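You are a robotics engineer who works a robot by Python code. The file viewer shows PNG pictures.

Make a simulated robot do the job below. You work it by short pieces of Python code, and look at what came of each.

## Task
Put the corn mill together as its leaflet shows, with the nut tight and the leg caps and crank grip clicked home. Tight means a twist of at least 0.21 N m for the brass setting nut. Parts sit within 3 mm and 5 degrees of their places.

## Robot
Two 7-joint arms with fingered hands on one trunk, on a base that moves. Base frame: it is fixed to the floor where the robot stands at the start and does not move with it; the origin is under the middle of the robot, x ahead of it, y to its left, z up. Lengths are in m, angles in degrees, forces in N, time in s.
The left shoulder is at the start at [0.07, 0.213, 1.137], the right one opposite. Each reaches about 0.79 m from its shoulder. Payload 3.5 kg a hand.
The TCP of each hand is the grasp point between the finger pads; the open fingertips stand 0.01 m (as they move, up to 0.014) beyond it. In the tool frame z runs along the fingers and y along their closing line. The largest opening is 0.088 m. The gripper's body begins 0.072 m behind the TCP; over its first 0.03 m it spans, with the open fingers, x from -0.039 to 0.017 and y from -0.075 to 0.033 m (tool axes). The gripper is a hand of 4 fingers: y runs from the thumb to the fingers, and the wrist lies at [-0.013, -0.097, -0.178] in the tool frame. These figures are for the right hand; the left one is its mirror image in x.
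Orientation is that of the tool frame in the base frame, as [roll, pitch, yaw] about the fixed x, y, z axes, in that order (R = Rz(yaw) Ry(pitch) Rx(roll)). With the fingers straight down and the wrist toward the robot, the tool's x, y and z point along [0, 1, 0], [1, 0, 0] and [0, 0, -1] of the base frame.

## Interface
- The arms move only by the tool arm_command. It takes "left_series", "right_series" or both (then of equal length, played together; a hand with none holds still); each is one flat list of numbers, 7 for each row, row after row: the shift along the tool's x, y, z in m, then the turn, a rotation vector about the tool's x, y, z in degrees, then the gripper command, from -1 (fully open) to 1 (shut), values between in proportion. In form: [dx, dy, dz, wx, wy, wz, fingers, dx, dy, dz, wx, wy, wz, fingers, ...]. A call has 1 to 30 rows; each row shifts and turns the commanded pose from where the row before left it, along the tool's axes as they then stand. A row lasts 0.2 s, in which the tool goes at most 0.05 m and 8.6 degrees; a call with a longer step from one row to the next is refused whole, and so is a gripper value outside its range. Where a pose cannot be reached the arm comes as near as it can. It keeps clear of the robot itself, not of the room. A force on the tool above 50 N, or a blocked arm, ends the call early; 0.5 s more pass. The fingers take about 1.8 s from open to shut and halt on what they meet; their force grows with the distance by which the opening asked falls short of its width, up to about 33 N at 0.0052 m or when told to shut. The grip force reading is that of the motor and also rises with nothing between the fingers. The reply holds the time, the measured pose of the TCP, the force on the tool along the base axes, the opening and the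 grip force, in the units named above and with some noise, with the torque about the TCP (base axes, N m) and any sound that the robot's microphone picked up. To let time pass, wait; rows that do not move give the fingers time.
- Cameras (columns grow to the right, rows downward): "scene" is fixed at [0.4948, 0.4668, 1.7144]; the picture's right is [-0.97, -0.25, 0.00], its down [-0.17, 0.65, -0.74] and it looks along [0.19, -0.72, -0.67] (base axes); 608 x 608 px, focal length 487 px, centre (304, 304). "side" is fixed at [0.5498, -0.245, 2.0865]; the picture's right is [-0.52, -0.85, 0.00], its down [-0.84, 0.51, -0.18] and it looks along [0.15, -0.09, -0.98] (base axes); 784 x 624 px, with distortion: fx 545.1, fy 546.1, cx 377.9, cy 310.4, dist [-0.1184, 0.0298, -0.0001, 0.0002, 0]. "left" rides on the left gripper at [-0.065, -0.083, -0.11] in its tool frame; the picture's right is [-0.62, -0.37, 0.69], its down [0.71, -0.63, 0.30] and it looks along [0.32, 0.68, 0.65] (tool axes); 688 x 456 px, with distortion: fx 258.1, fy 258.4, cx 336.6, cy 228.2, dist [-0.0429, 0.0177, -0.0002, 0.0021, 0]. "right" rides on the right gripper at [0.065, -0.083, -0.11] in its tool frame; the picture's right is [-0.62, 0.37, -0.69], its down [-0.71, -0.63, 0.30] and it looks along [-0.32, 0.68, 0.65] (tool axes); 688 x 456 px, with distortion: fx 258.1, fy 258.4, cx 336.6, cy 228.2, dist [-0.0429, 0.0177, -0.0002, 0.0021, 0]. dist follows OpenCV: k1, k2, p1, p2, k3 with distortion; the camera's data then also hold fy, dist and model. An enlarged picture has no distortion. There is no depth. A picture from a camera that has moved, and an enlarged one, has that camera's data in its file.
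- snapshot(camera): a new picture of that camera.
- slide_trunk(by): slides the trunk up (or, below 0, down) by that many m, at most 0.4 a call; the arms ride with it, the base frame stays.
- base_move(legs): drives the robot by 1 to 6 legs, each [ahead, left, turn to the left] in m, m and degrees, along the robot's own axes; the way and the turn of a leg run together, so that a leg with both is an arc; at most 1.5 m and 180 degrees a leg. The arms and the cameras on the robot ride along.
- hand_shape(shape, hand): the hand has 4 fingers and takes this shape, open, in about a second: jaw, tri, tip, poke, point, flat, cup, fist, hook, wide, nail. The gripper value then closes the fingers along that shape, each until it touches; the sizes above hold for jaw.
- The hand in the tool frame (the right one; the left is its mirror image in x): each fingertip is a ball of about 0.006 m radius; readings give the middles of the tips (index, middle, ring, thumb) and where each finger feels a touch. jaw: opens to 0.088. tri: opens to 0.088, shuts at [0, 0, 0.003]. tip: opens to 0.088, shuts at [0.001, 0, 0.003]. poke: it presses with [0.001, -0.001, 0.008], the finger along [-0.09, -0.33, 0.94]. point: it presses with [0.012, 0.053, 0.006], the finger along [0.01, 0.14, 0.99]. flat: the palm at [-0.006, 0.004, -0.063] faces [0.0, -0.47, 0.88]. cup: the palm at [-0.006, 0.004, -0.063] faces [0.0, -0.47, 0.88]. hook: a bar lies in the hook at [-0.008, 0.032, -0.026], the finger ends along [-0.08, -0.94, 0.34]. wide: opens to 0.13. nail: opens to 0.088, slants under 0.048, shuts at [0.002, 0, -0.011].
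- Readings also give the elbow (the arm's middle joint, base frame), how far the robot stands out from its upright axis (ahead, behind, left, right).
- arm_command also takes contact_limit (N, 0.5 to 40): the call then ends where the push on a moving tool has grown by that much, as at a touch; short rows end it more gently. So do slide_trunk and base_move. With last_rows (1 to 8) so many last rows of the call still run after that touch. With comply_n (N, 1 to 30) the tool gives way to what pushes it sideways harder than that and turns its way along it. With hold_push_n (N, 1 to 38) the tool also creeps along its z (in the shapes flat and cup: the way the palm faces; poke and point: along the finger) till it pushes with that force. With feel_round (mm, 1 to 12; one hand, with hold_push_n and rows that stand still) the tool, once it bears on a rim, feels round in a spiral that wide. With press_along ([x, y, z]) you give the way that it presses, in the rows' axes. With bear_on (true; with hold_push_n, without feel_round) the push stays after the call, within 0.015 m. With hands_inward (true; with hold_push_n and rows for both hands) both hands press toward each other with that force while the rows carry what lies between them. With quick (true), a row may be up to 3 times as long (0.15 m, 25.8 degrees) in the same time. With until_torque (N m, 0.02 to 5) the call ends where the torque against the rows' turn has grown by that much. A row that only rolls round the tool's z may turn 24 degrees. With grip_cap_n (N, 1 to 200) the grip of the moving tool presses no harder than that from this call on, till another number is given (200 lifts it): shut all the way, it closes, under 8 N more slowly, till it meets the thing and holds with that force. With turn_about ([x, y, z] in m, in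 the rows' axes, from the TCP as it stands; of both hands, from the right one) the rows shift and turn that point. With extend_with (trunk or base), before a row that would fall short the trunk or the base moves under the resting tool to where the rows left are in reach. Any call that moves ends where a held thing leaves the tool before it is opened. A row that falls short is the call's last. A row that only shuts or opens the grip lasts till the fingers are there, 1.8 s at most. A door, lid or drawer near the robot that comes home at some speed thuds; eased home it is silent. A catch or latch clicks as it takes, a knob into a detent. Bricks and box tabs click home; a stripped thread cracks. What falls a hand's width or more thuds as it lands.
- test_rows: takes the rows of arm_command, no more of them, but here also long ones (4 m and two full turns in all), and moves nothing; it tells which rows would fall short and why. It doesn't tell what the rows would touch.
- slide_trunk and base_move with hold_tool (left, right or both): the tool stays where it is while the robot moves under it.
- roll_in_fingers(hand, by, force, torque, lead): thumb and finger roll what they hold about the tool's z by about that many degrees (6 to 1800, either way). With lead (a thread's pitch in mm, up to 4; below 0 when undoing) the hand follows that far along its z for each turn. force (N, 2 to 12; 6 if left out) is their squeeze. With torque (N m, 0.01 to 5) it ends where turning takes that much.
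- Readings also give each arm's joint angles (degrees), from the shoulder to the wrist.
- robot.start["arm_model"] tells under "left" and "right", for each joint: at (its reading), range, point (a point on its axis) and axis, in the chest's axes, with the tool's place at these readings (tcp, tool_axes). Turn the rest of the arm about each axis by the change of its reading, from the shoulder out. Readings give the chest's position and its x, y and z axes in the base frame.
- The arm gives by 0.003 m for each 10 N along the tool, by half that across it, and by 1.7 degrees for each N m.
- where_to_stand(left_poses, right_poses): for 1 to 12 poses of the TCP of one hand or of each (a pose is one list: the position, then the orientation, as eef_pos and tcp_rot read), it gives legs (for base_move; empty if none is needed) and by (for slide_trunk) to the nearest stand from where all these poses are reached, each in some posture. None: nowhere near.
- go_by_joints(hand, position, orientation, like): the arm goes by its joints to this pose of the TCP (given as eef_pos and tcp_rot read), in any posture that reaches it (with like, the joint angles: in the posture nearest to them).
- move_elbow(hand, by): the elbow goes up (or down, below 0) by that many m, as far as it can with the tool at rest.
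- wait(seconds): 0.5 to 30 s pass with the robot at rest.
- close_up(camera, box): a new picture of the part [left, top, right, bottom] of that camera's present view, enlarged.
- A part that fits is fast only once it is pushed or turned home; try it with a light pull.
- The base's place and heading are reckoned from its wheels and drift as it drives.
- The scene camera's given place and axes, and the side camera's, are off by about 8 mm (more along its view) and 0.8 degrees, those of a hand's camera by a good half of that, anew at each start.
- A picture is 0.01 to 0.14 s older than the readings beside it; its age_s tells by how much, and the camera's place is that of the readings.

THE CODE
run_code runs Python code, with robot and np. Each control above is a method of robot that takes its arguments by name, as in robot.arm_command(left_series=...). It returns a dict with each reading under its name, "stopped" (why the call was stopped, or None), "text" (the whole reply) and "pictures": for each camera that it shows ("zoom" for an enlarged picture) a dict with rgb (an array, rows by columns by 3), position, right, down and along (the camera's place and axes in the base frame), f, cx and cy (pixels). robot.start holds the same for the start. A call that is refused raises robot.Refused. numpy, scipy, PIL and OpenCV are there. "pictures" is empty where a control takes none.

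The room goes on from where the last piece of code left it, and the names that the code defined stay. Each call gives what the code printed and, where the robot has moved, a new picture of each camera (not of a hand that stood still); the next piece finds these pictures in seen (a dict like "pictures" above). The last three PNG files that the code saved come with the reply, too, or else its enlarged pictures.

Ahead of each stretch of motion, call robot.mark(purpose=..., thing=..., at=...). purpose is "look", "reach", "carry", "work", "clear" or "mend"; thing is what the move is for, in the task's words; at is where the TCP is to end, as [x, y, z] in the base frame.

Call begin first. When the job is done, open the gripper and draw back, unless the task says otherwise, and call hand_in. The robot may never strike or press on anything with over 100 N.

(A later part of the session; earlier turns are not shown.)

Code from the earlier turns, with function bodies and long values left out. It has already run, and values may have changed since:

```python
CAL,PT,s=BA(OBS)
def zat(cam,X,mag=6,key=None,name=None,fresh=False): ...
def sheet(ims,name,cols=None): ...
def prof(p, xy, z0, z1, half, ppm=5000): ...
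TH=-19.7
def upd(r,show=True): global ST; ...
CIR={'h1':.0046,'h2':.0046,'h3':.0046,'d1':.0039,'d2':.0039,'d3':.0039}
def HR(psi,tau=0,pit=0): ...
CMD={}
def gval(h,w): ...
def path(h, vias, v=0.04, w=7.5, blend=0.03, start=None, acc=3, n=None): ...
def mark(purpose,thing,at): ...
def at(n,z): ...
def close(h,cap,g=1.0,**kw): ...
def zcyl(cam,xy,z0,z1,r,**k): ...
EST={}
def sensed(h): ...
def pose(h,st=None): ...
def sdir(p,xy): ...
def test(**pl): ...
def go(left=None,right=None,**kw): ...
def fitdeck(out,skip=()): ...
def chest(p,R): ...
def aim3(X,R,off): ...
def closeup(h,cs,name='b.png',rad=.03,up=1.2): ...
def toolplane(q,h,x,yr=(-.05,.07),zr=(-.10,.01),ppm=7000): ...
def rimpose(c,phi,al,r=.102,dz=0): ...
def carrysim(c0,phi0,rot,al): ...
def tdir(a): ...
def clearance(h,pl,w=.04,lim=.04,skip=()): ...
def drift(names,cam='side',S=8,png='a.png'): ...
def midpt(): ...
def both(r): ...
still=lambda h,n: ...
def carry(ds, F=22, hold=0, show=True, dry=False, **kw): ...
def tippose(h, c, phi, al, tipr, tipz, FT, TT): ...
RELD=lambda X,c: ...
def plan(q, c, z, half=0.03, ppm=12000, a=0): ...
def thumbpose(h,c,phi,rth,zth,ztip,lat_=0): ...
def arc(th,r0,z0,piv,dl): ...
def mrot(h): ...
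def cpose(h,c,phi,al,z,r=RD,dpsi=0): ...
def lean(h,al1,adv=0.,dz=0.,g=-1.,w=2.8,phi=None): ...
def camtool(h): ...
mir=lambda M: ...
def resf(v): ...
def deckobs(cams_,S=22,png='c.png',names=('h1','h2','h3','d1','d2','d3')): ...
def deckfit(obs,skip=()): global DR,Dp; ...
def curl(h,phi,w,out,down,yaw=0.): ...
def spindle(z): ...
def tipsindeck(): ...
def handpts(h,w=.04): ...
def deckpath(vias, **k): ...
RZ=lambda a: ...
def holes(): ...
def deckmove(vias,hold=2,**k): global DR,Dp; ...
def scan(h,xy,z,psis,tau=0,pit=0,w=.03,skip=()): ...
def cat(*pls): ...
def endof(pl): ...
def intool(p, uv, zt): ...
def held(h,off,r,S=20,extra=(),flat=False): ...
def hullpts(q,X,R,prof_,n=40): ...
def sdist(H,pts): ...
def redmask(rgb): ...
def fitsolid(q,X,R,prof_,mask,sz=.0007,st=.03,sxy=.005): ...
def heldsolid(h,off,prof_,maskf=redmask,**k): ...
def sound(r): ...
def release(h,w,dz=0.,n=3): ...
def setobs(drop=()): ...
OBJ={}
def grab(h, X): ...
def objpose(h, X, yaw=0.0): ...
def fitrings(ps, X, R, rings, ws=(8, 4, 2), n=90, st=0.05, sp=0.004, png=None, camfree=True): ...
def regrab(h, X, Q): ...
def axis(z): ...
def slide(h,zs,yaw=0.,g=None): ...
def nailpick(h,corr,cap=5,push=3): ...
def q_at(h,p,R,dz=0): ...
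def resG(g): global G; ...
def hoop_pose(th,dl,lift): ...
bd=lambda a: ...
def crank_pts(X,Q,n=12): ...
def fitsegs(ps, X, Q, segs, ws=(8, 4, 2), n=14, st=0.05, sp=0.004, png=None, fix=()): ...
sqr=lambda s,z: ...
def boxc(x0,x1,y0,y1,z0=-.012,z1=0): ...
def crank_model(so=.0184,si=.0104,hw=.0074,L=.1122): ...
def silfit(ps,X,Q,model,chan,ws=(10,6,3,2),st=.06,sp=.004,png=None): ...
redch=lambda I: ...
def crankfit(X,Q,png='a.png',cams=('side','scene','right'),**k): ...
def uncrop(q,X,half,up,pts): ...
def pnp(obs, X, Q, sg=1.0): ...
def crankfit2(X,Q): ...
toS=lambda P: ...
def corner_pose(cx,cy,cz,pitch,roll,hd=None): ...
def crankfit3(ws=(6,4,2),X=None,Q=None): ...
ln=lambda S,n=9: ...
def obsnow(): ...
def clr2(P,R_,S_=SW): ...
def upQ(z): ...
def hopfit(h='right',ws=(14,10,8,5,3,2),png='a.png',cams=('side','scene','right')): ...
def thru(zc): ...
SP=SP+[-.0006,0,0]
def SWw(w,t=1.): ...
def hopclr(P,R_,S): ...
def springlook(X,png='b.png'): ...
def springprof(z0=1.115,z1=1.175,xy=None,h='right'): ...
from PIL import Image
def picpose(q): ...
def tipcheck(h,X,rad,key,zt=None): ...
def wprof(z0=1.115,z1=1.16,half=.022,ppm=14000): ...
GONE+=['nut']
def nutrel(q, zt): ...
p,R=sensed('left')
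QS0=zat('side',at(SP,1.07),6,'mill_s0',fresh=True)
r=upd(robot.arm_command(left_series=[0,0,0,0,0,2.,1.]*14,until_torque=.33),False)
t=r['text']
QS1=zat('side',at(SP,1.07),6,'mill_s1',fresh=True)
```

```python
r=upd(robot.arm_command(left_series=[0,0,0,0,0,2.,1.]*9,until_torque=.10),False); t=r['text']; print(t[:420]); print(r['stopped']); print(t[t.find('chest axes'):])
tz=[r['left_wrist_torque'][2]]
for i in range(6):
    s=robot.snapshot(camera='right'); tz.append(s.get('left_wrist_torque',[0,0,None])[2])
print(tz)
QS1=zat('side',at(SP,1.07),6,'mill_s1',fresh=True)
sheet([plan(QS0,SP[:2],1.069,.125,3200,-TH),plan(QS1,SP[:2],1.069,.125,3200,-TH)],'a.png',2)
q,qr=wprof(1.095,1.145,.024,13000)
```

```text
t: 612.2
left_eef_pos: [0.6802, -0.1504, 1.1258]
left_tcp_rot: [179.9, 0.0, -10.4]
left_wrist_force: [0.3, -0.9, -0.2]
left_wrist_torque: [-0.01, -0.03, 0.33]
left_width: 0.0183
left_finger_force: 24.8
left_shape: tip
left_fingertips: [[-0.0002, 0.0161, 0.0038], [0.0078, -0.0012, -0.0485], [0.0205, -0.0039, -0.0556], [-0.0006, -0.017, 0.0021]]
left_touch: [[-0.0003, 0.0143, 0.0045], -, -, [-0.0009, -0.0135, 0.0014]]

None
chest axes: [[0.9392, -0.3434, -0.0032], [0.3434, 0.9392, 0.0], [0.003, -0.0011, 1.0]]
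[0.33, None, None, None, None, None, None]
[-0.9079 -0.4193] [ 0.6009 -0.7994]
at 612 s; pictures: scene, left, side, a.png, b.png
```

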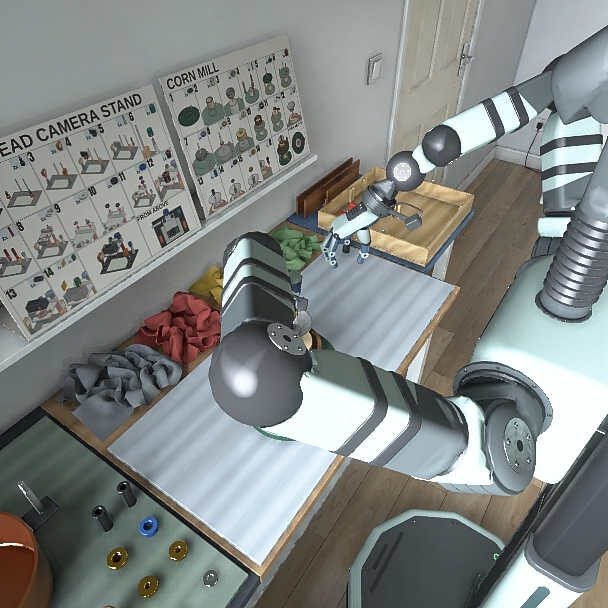

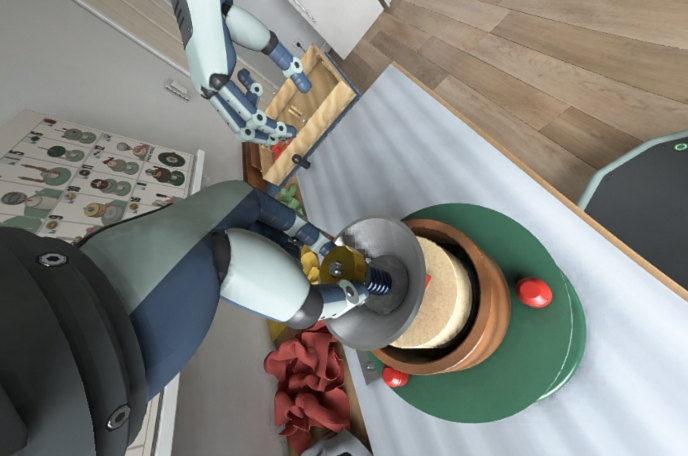

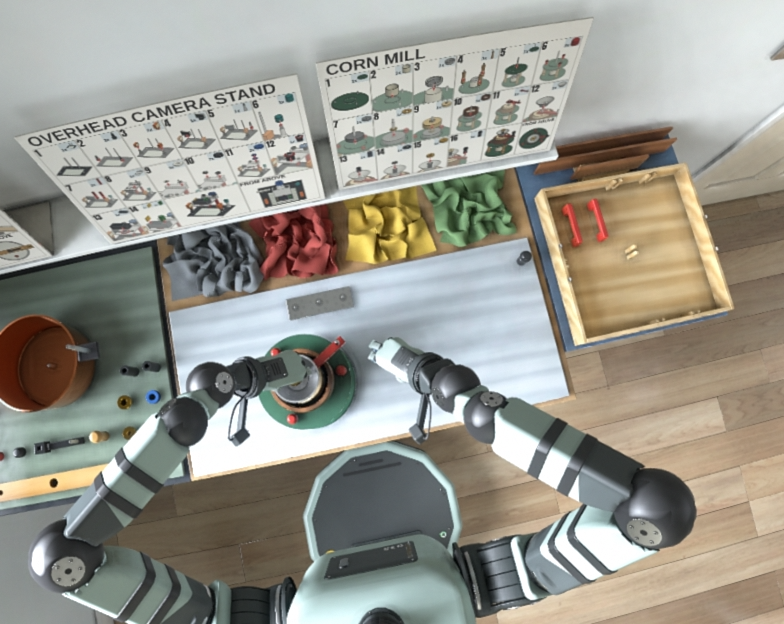

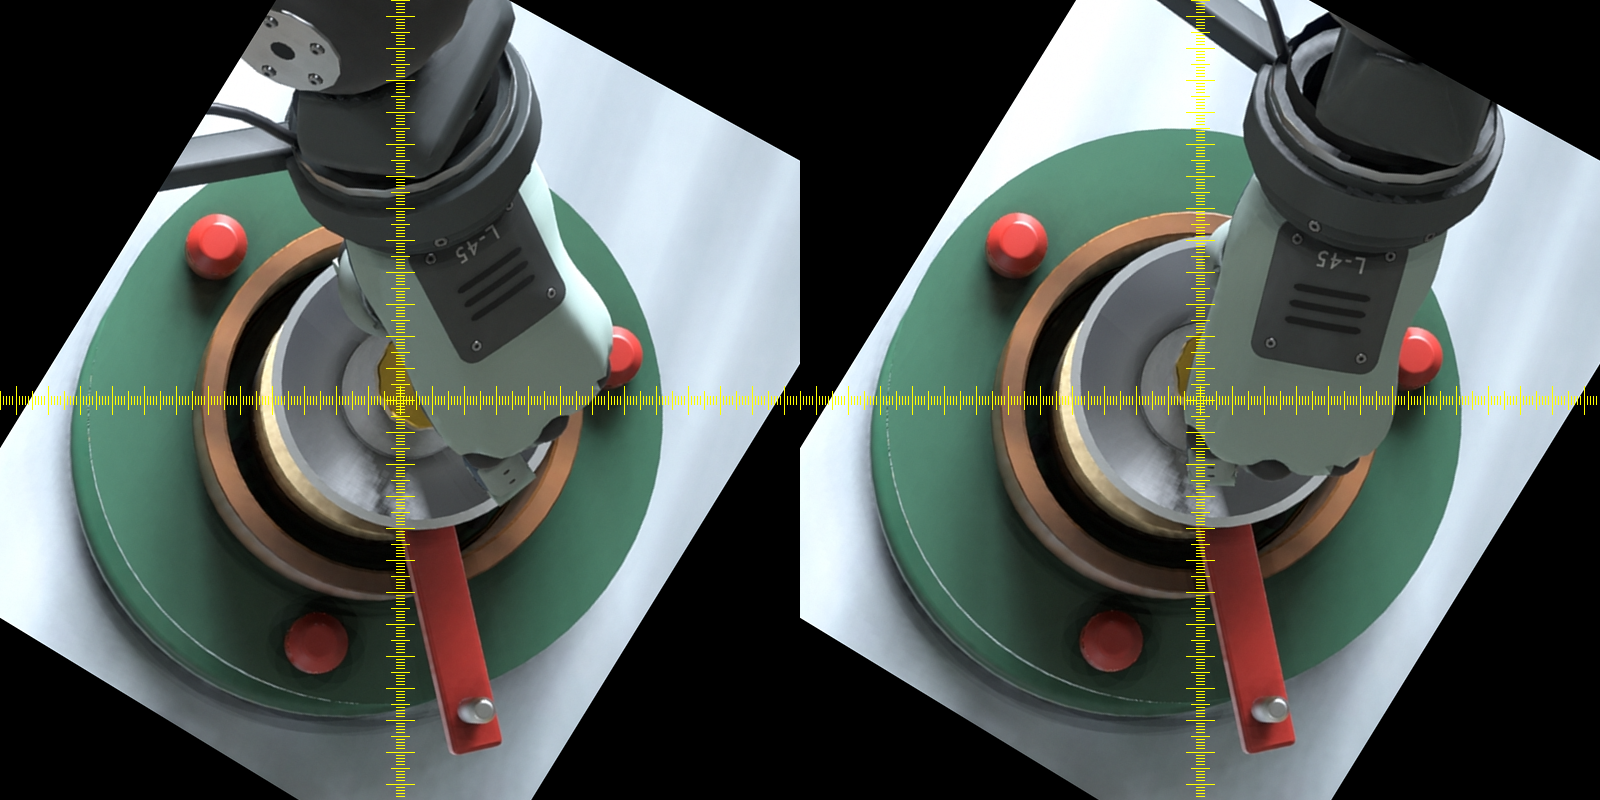

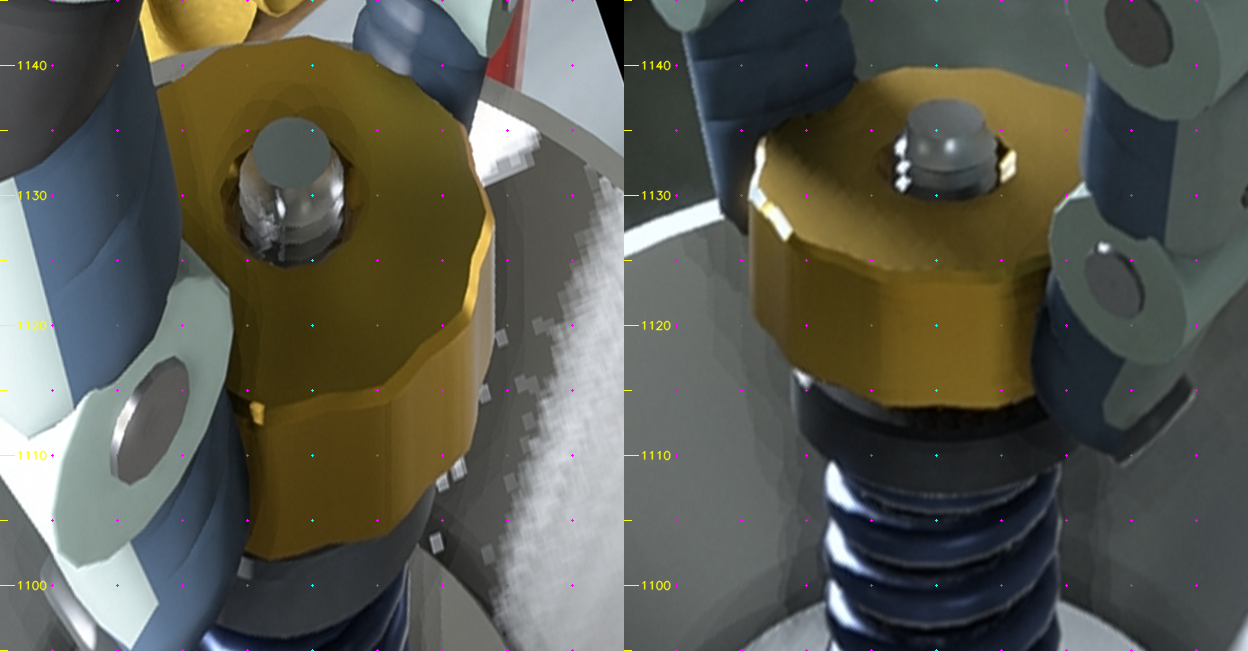

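```python
print(PT['grip'],CIR.get('grip'))
XG=np.array([.667,-.711,.925])
qs=zat('side',at(XG,.9),6,'grip_s',fresh=True); qc=zat('scene',at(XG,.9),6,'grip_c',fresh=True); ql=zat('left',at(XG,.9),6,'grip_l',fresh=True)
sheet([plan(qs,XG[:2],.925,.035,8000,-TH),prof(qc,XG[:2],.865,.935,.035,8000),prof(ql,XG[:2],.865,.935,.035,8000)],'a.png',3)
```

```text
[ 0.667  -0.711   0.9245] None
at 612 s; pictures: a.png
```

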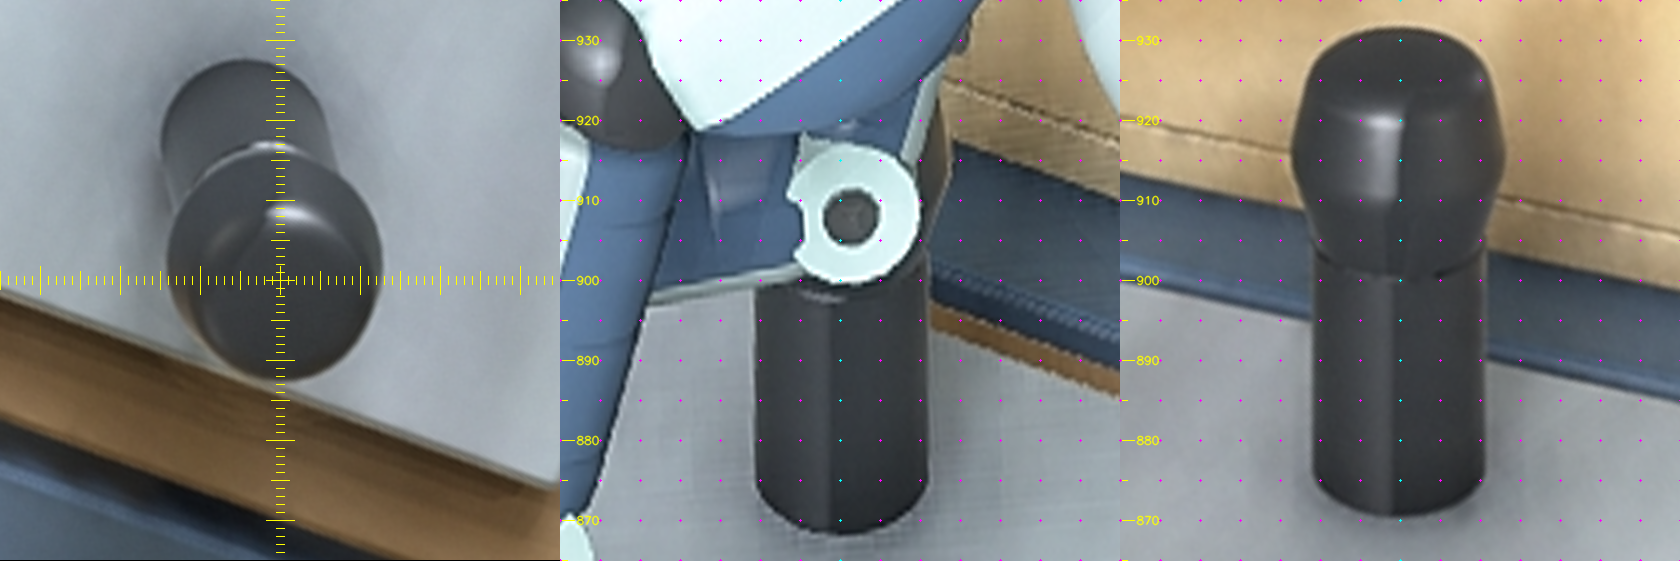

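```python
p,R=sensed('left'); EST['left']=(p,R); CMD['left']=(p,R)
RESTL=np.array([.68,.11,1.04]); RL=HR(-60); RG=HR(12); XG=np.array([.667,-.7113,.925])
mark('clear','brass nut',RESTL)
r=go(left=release('left',.05,0,4))
p,R=pose('left'); g=gval('left',.05)
plL=path('left',[(p+[0,0,.045],R,g),(at([.68,-.04],1.165),None,g),(RESTL,RL,gval('left',.06))],v=.04,blend=.025,acc=3)
print([np.round(a[0],3).tolist() for a in plL[0]]); print(clearance('left',plL,.05))
hovG=at(XG,.947); gR=gval('right',.046)
plR=path('right',[(at([.655,-.64],1.03),RG,gR),(hovG+[0,0,.02],RG,gR),(hovG,RG,gR)],v=.042,blend=.06,acc=3)
print([np.round(a[0],3).tolist() for a in plR[0]]); print(clearance('right',plR,.046)); print(test(left=plL,right=plR))
print(clearance('right',([(at(XG,.901),RG,0)],(hovG,RG)),.046,skip=('grip',)),q_at('right',at(XG,.901),RG))
```

```text
t 614.3 stopped: None {'left_mean force': [0.2, -0.2, -0.22], "left joints allow a turn about the tool's z of": [120.0, -150.0]}
  left [ 0.6795 -0.1491  1.1263] psi,tau,pit [-81.3  -0.1  -0.1] F [0.0, 0.0, -0.1] T [0.0, 0.0, 0.04] w 0.0512 gf 0.0 q [137, 38, 53, 110, 29, -35, -81]
   sensed-cmd mm [-0.4  0.6  0.6] deg [ 0.05  0.07 -0.51] est [ 0.6805 -0.1504  1.126 ]
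[[0.68, -0.15, 1.139], [0.68, -0.147, 1.163], [0.68, -0.112, 1.169], [0.68, -0.074, 1.167], [0.68, -0.037, 1.159], [0.68, -0.006, 1.137], [0.68, 0.023, 1.113], [0.68, 0.052, 1.089], [0.68, 0.081, 1.064], [0.68, 0.1, 1.048], [0.68, 0.11, 1.04]]
{'spin': (0.018, 1, 4), 'hopm': (0.01, 0, 8)}
[[0.607, -0.322, 1.136], [0.61, -0.346, 1.128], [0.616, -0.383, 1.116], [0.621, -0.419, 1.104], [0.627, -0.455, 1.091], [0.632, -0.492, 1.079], [0.638, -0.528, 1.067], [0.644, -0.565, 1.055], [0.649, -0.601, 1.043], [0.655, -0.636, 1.027], [0.66, -0.668, 1.005], [0.665, -0.697, 0.98], [0.667, -0.711, 0.96], [0.667, -0.711, 0.947]]
{'grip': (0.017, 14, 8), 'drawer': (0.031, 14, 4)}
True
{'drawer': (0.016, 1, 5)} [100, 43, 25, 50, 0, -26, -58]
at 614 s; pictures: scene, left, side
```

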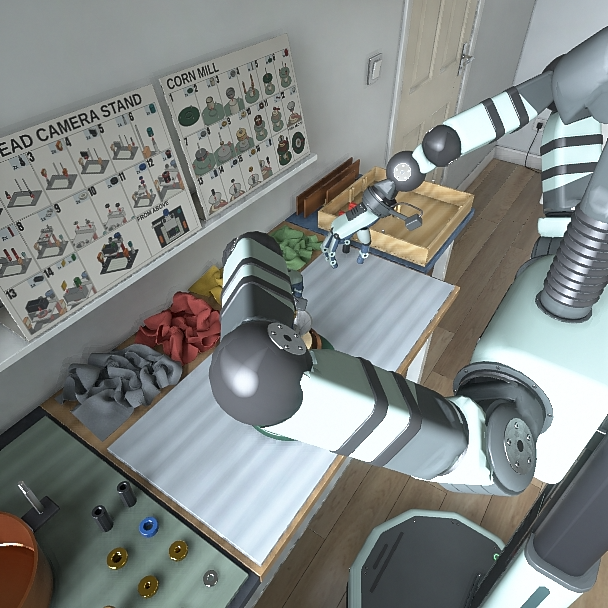

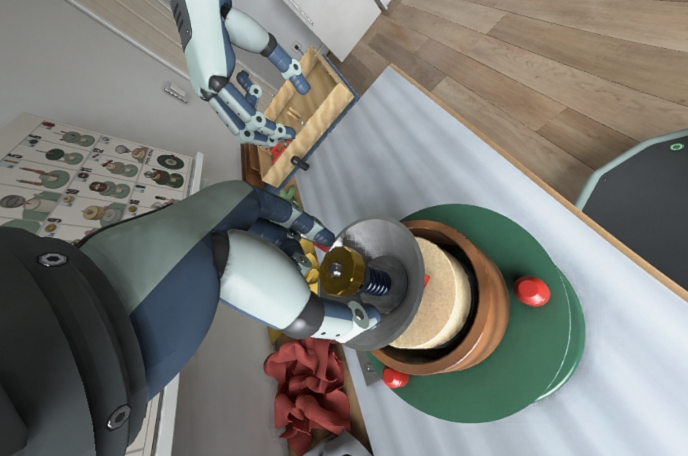

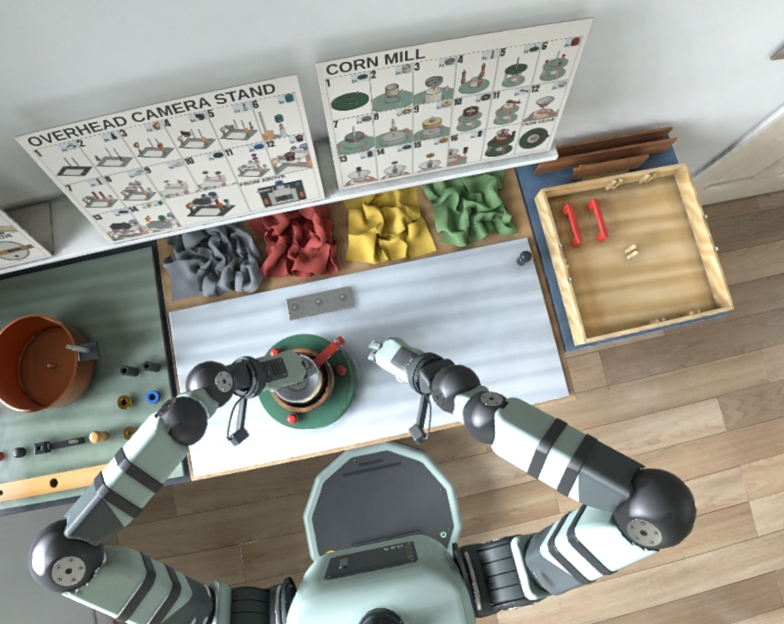

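```python
mark('reach','crank grip',at(XG,.901))
r=go(left=plL,right=plR)
qg=zcyl('right',XG,.87,.93,.02,key='grip_r'); qc=zat('scene',at(XG,.9),6,'grip_c',fresh=True)
sheet([prof(qg,XG[:2],.855,.965,.04,6000),prof(qc,XG[:2],.855,.965,.04,6000)],'a.png',2); print(sdir(qg,XG),sdir(qc,XG),picpose(qg)[0])
q3=zat('scene',at(SP,1.09),4,'mill_c',fresh=True); Image.fromarray(q3['rgb']).save('b.png')
```

```text
t 618.3 stopped: None {"left joints allow a turn about the tool's z of": [60.0, -50.0], "right joints allow a turn about the tool's z of": [90.0, -20.0]}
  left [0.6821 0.1113 1.0404] psi,tau,pit [-60.4   0.3   0.4] F [-0.7, -0.7, -0.8] T [0.0, 0.04, 0.01] w 0.0613 gf 0.0 q [149, 94, 51, 123, 74, -24, -112]
  right [ 0.6668 -0.7103  0.9481] psi,tau,pit [12.1 -0.2 -0.1] F [-0.7, -0.4, -0.6] T [-0.04, -0.01, 0.01] w 0.0451 gf 0.1 q [111, 44, 18, 57, 2, -27, -57]
   sensed-cmd mm [2.1 1.4 0.4] deg [ 0.48 -0.18 -0.33] est [0.6811 0.1108 1.0402]
   sensed-cmd mm [0.3 0.5 1.1] deg [-0.16 -0.06  0.04] est [ 0.6671 -0.711   0.9476]
[-0.7387 -0.674 ] [-0.9894 -0.1453] [ 0.6677 -0.7113  0.9482]
at 618 s; pictures: scene, right, left, side, a.png, b.png
```

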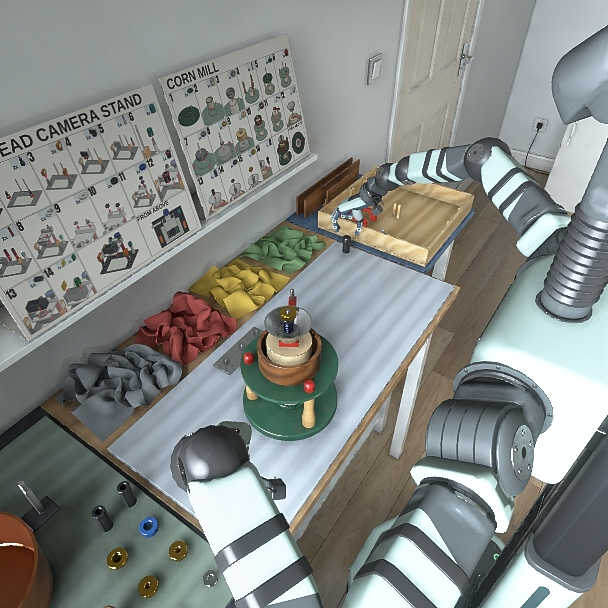

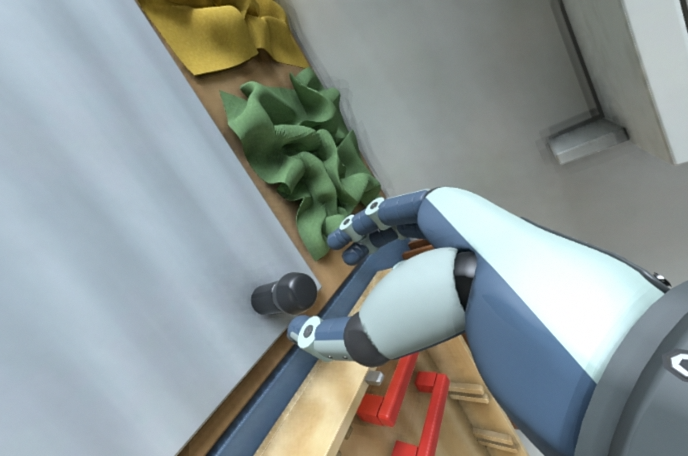

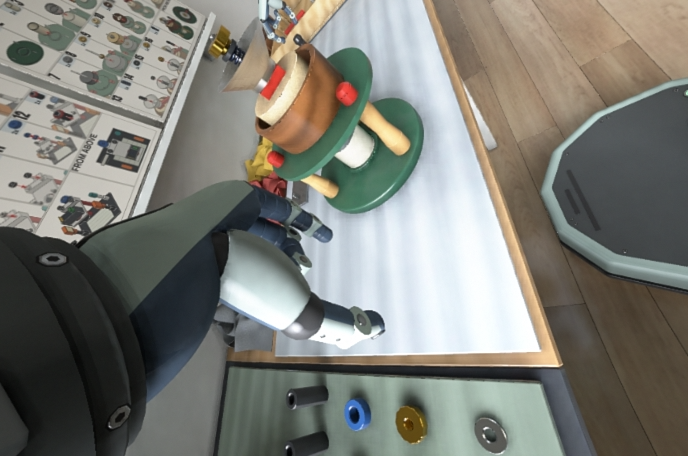

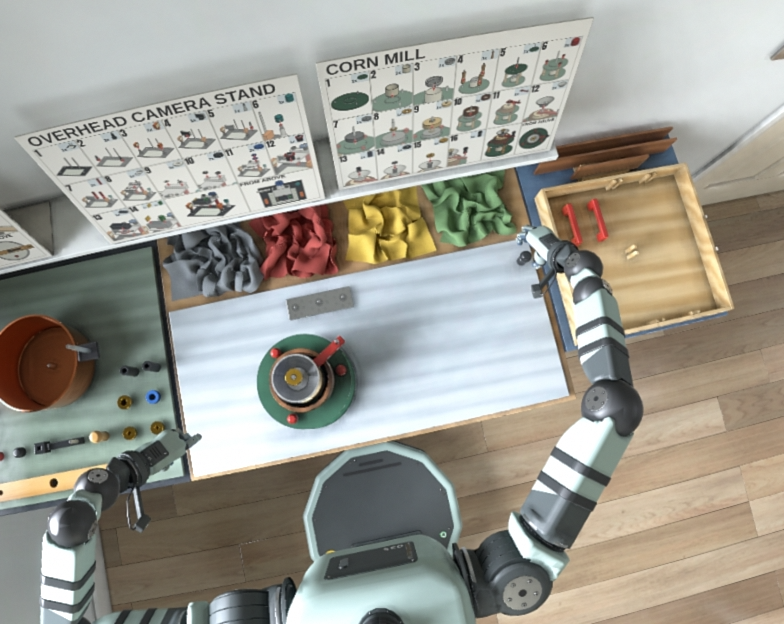

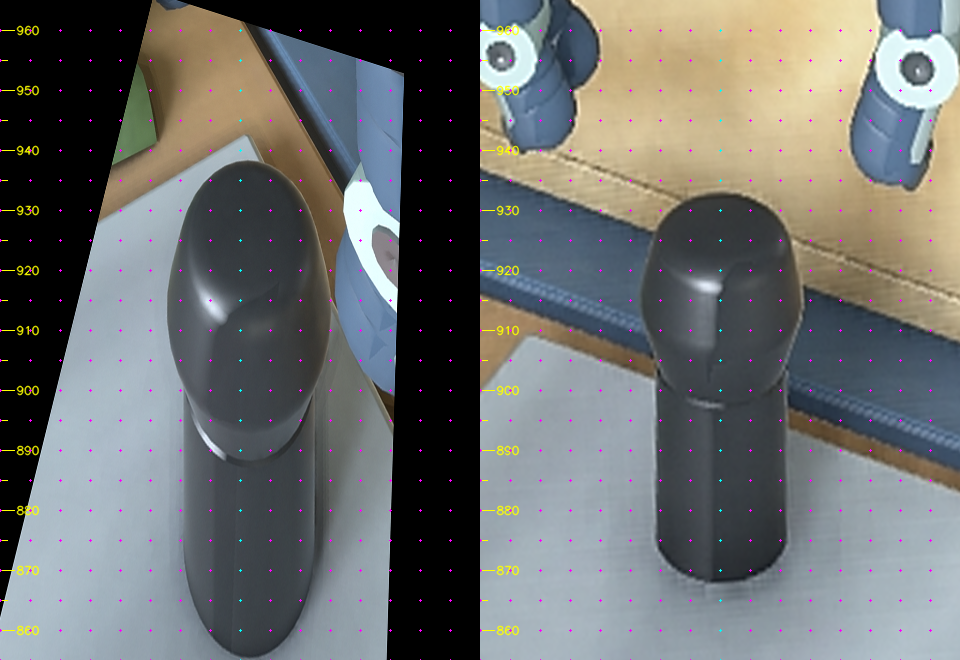

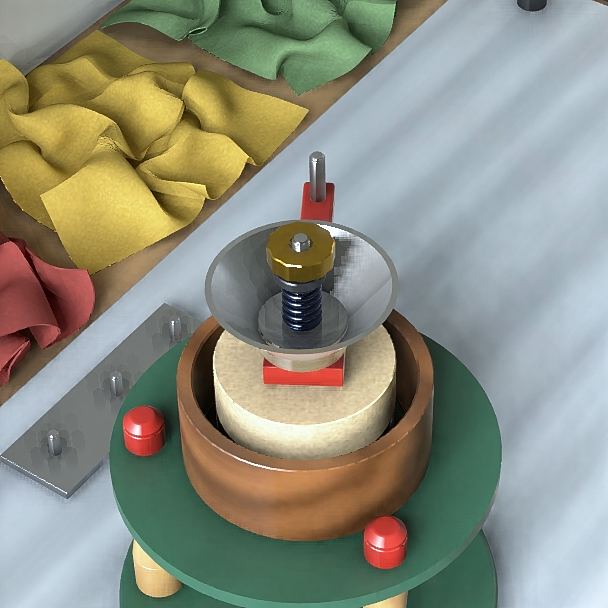

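```python
p,R=pose('right'); tg=np.array([.6659,-.7126,.901])
pl=path('right',[(at(tg,.93),RG,None),(tg,RG,gval('right',.04))],v=.012,blend=.005,acc=2)
r=go(right=pl); print(r['right_fingertips'])
qg=zcyl('right',XG,.87,.93,.025,key='grip_r'); qc=zat('scene',at(XG,.9),6,'grip_c',fresh=True)
pp,Rp=picpose(qg); T=np.array(r['right_fingertips']); 
sheet([prof(qg,XG[:2],.855,.945,.04,7000),prof(qc,XG[:2],.855,.945,.04,7000)],'a.png',2); print(sdir(qg,XG),sdir(qc,XG),pp,(pp-XG)[:2]@sdir(qg,XG)*1000)
```

```text
t 619.8 stopped: None {"right joints allow a turn about the tool's z of": [80.0, -20.0]}
  right [ 0.6668 -0.7117  0.9028] psi,tau,pit [12.1 -0.1 -0.1] F [0.7, 0.2, -0.4] T [0.03, 0.0, -0.01] w 0.0402 gf 0.1 q [102, 43, 21, 52, -2, -25, -56]
   sensed-cmd mm [1.3 0.1 1.1] deg [-0.11 -0.11 -0.01] est [ 0.6663 -0.7126  0.9013]
[[0.0077, 0.0261, 0.0037], [-0.0065, 0.0259, 0.0026], [-0.0209, -0.0062, -0.0453], [0.0005, -0.0262, 0.0035]]
[-0.7291 -0.6844] [-0.9894 -0.1453] [ 0.6676 -0.7133  0.9015] 0.9641167391320855
at 620 s; pictures: scene, right, side, a.png
```

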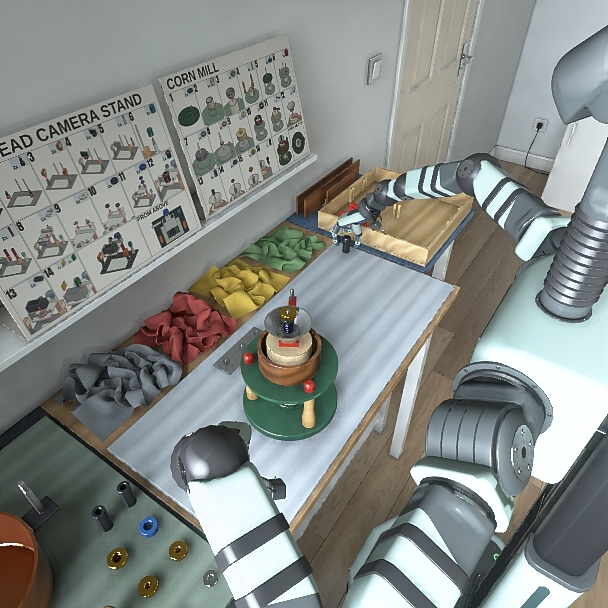

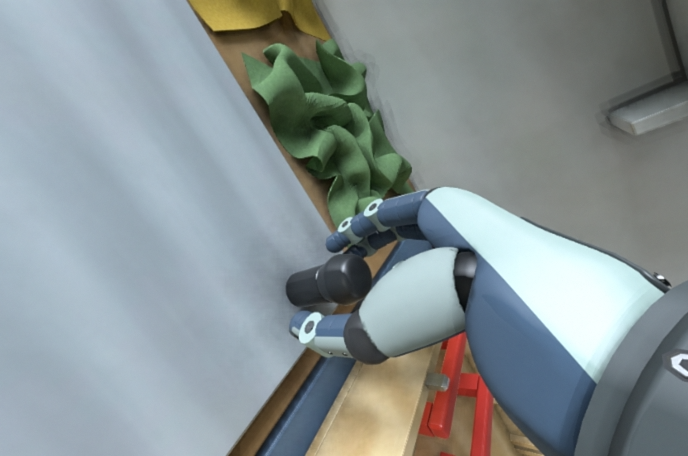

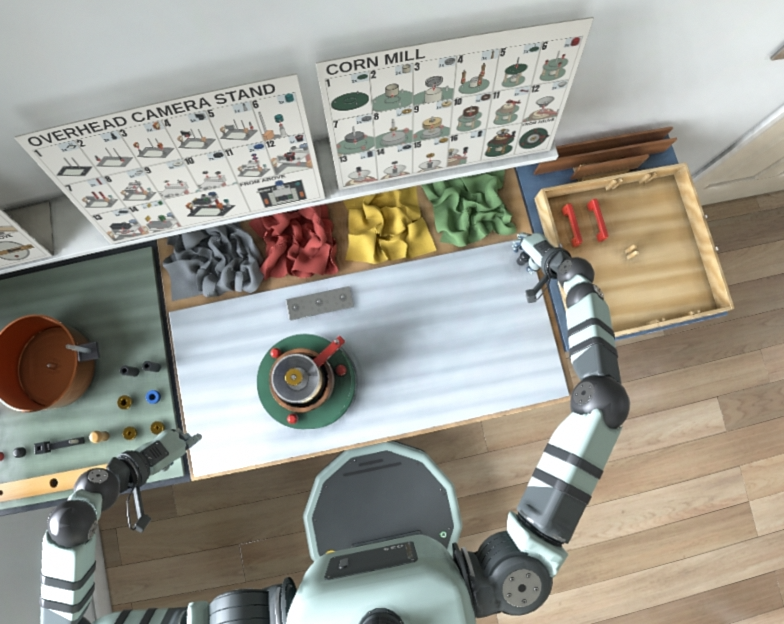

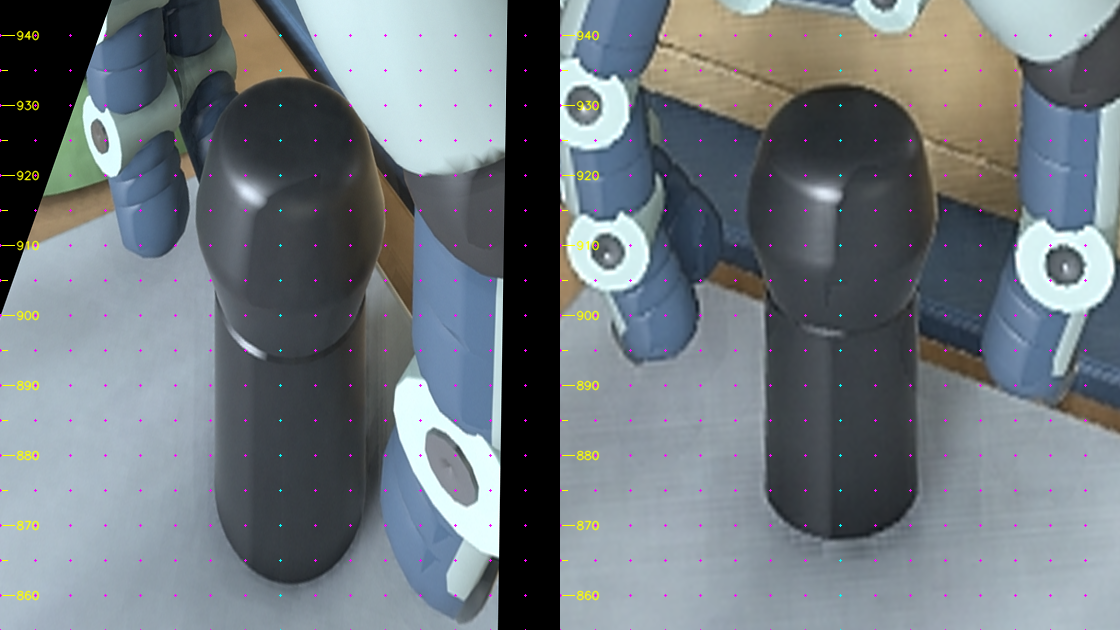

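```python
r=close('right',14); print(r.get('right_touch'))
qg=zcyl('right',XG,.87,.93,.025,key='grip_r'); qc=zat('scene',at(XG,.9),6,'grip_c',fresh=True); pp,Rp=picpose(qg)
sheet([prof(qg,XG[:2],.855,.945,.04,7000),prof(qc,XG[:2],.855,.945,.04,7000)],'a.png',2); print(sdir(qg,XG),sdir(qc,XG),pp,(pp-XG)[:2]@sdir(qg,XG)*1000)
PIN0=np.array([0.7022,-0.251,1.097])
ps=zat('side',at(PIN0,1.085),6,'pin_s',fresh=True); pc=zat('scene',at(PIN0,1.085),6,'pin_c',fresh=True)
sheet([plan(ps,PIN0[:2],1.097,.02,14000,-TH),prof(pc,PIN0[:2],1.062,1.102,.02,14000)],'b.png',2)
```

```text
t 621.7 stopped: None {'right_mean force': [-0.07, -0.02, 0.11], 'right_touch': [[0.0064, 0.0056, 0.004], [-0.0055, 0.0091, 0.0021], None, [-0.0017, -0.0097, 0.0027]], "right joints allow a turn about the tool's z of": [80.0, -20.0]}
  right [ 0.6661 -0.7113  0.9032] psi,tau,pit [12.1 -0.2 -0.1] F [-0.8, -0.1, 0.4] T [0.01, -0.01, 0.04] w 0.0116 gf 13.5 q [102, 43, 21, 52, -2, -25, -56]
   tips [[0.0079, 0.0087, 0.0035], [-0.007, 0.0121, 0.0033], [-0.0208, -0.0064, -0.0499], [-0.0006, -0.0142, 0.0017]]
[[0.0064, 0.0056, 0.004], [-0.0055, 0.0091, 0.0021], None, [-0.0017, -0.0097, 0.0027]]
[-0.7306 -0.6828] [-0.9894 -0.1453] [ 0.6665 -0.7118  0.902 ] 0.7123766099391785
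at 622 s; pictures: scene, right, side, a.png, b.png
```

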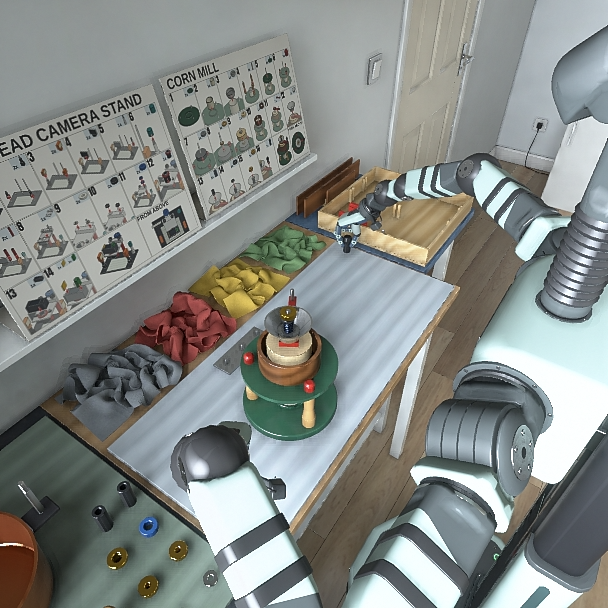

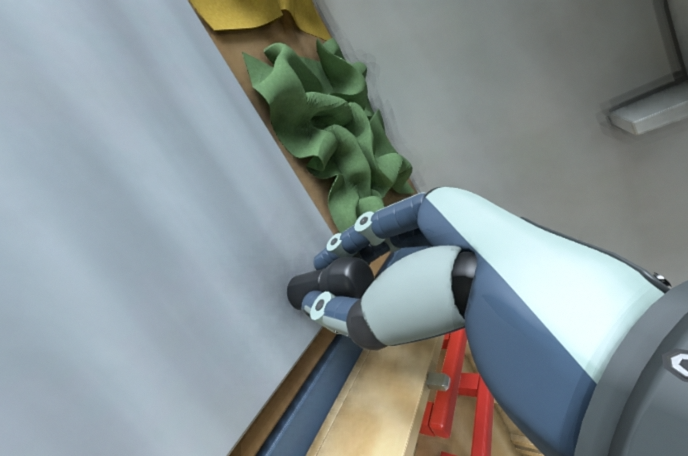

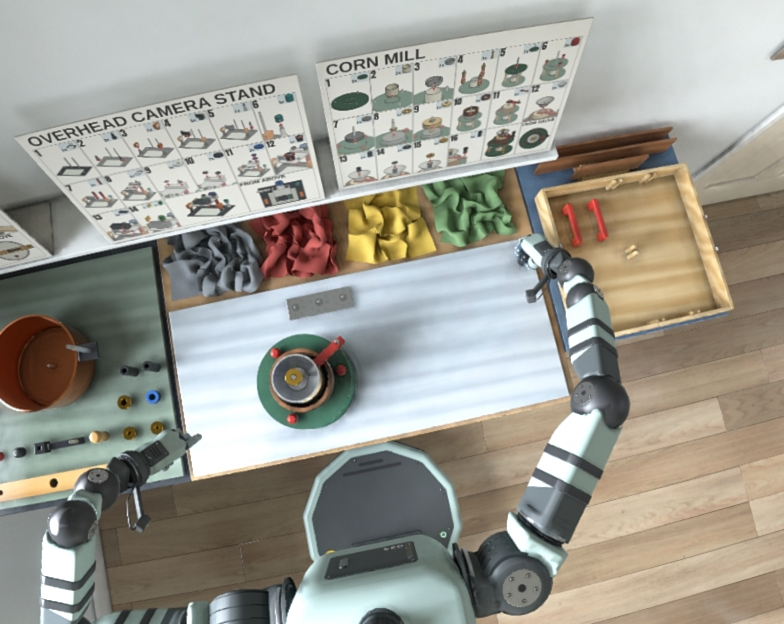

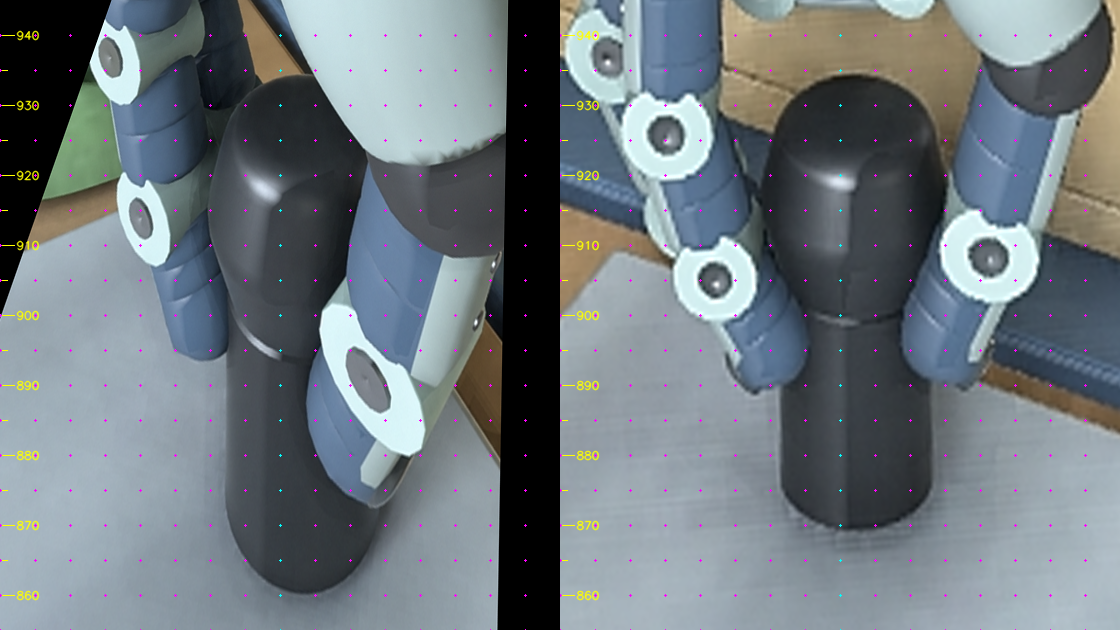

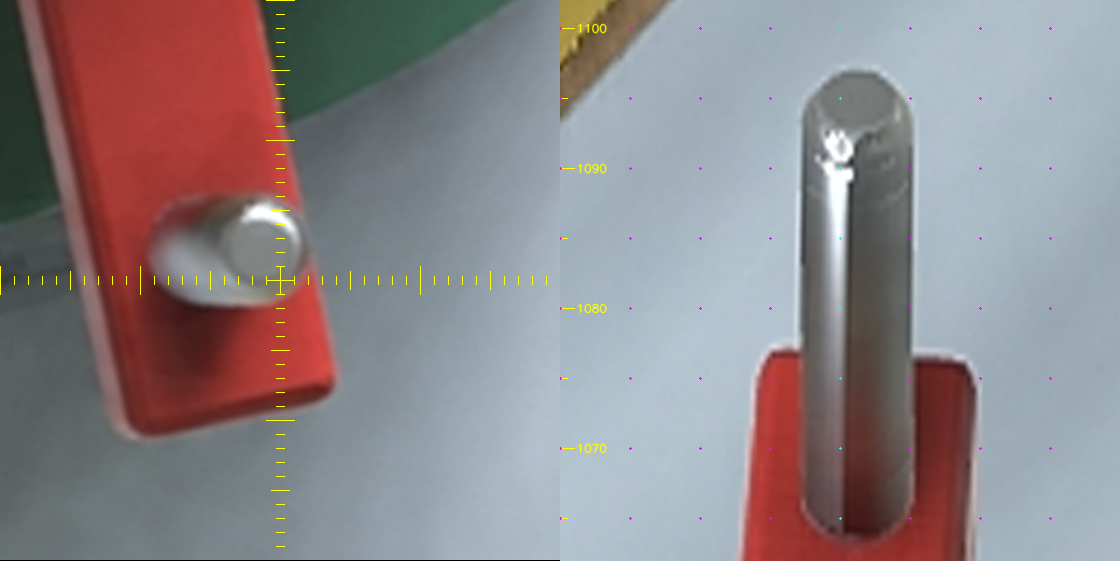

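```python
PIN=np.array([.7007,-.2488,1.097])
p,R=pose('right'); OBJ['right']=(np.array([-.0022,-.0007,.029]),R.T.copy())
tp,tR=objpose('right',PIN+[0,0,.008],0); print(tp,q_at('right',tp,tR))
up=[(p+[0,0,d],R,1.) for d in(.005,.018)]
pl2=path('right',[(at(p+[0,.01,0],.99),None,1.),(at([.692,-.36],1.165),None,1.),(tp+[0,0,.024],tR,1.),(tp+[0,0,.008],tR,1.)],v=.042,blend=.05,start=up[-1][:2],acc=3)
pl=(up+pl2[0]+[(tp+[0,0,.003],tR,1.),(tp,tR,1.)],(p,R)); print(len(pl[0]),[np.round(a[0],3).tolist() for a in pl[0]])
GONE+=['grip']; obsnow(); print(clearance('right',pl,.02))
mark('carry','crank grip',tp-[0,0,.036])
r=go(right=pl)
def gprof(z0=1.06,z1=1.16,half=.025,ppm=8500):
    q=zcyl('right',PIN,z0,z1,.02,key='pin_r'); qc=zat('scene',at(PIN,(z0+z1)/2),6,'pin_c',fresh=True); ql=zat('left',at(PIN,(z0+z1)/2),6,'pin_l',fresh=True)
    sheet([prof(a,PIN[:2],z0,z1,half,ppm) for a in(q,qc,ql)],'b.png',3); print(sdir(q,PIN),sdir(qc,PIN),sdir(ql,PIN)); return q,qc
q,qc=gprof()
```

```text
[ 0.7017 -0.2467  1.134 ] [148, 5, 48, 106, 39, -9, -1]
20 [[0.666, -0.713, 0.906], [0.666, -0.713, 0.919], [0.666, -0.711, 0.933], [0.666, -0.707, 0.96], [0.667, -0.688, 0.996], [0.67, -0.652, 1.016], [0.673, -0.615, 1.035], [0.676, -0.579, 1.053], [0.678, -0.542, 1.072], [0.681, -0.505, 1.091], [0.684, -0.469, 1.109], [0.687, -0.432, 1.128], [0.689, -0.395, 1.147], [0.692, -0.356, 1.159], [0.696, -0.315, 1.162], [0.699, -0.274, 1.16], [0.702, -0.248, 1.156], [0.702, -0.247, 1.142], [0.702, -0.247, 1.137], [0.702, -0.247, 1.134]]
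{'drawer': (0.024, 0, 6), 'pin': (0.028, 20, 4)}
t 626.2 stopped: None {'right_touch': [[0.0058, 0.0055, 0.0039], [-0.0062, 0.0093, 0.0032], None, [-0.0011, -0.0097, 0.0016]], "right joints allow a turn about the tool's z of": [40.0, -160.0]}
  right [ 0.7019 -0.2445  1.1362] psi,tau,pit [11.9  0.  -0.1] F [0.1, -0.3, 1.3] T [0.0, 0.02, 0.01] w 0.0109 gf 13.5 q [149, 5, 48, 107, 38, -10, 0]
   sensed-cmd mm [0.5 2.2 1.5] deg [ 0.13 -0.03 -0.15] est [ 0.702  -0.2455  1.1348]
[-0.7619 -0.6477] [-0.9605 -0.2782] [-0.9749 -0.2224]
at 626 s; pictures: scene, right, side, b.png
```

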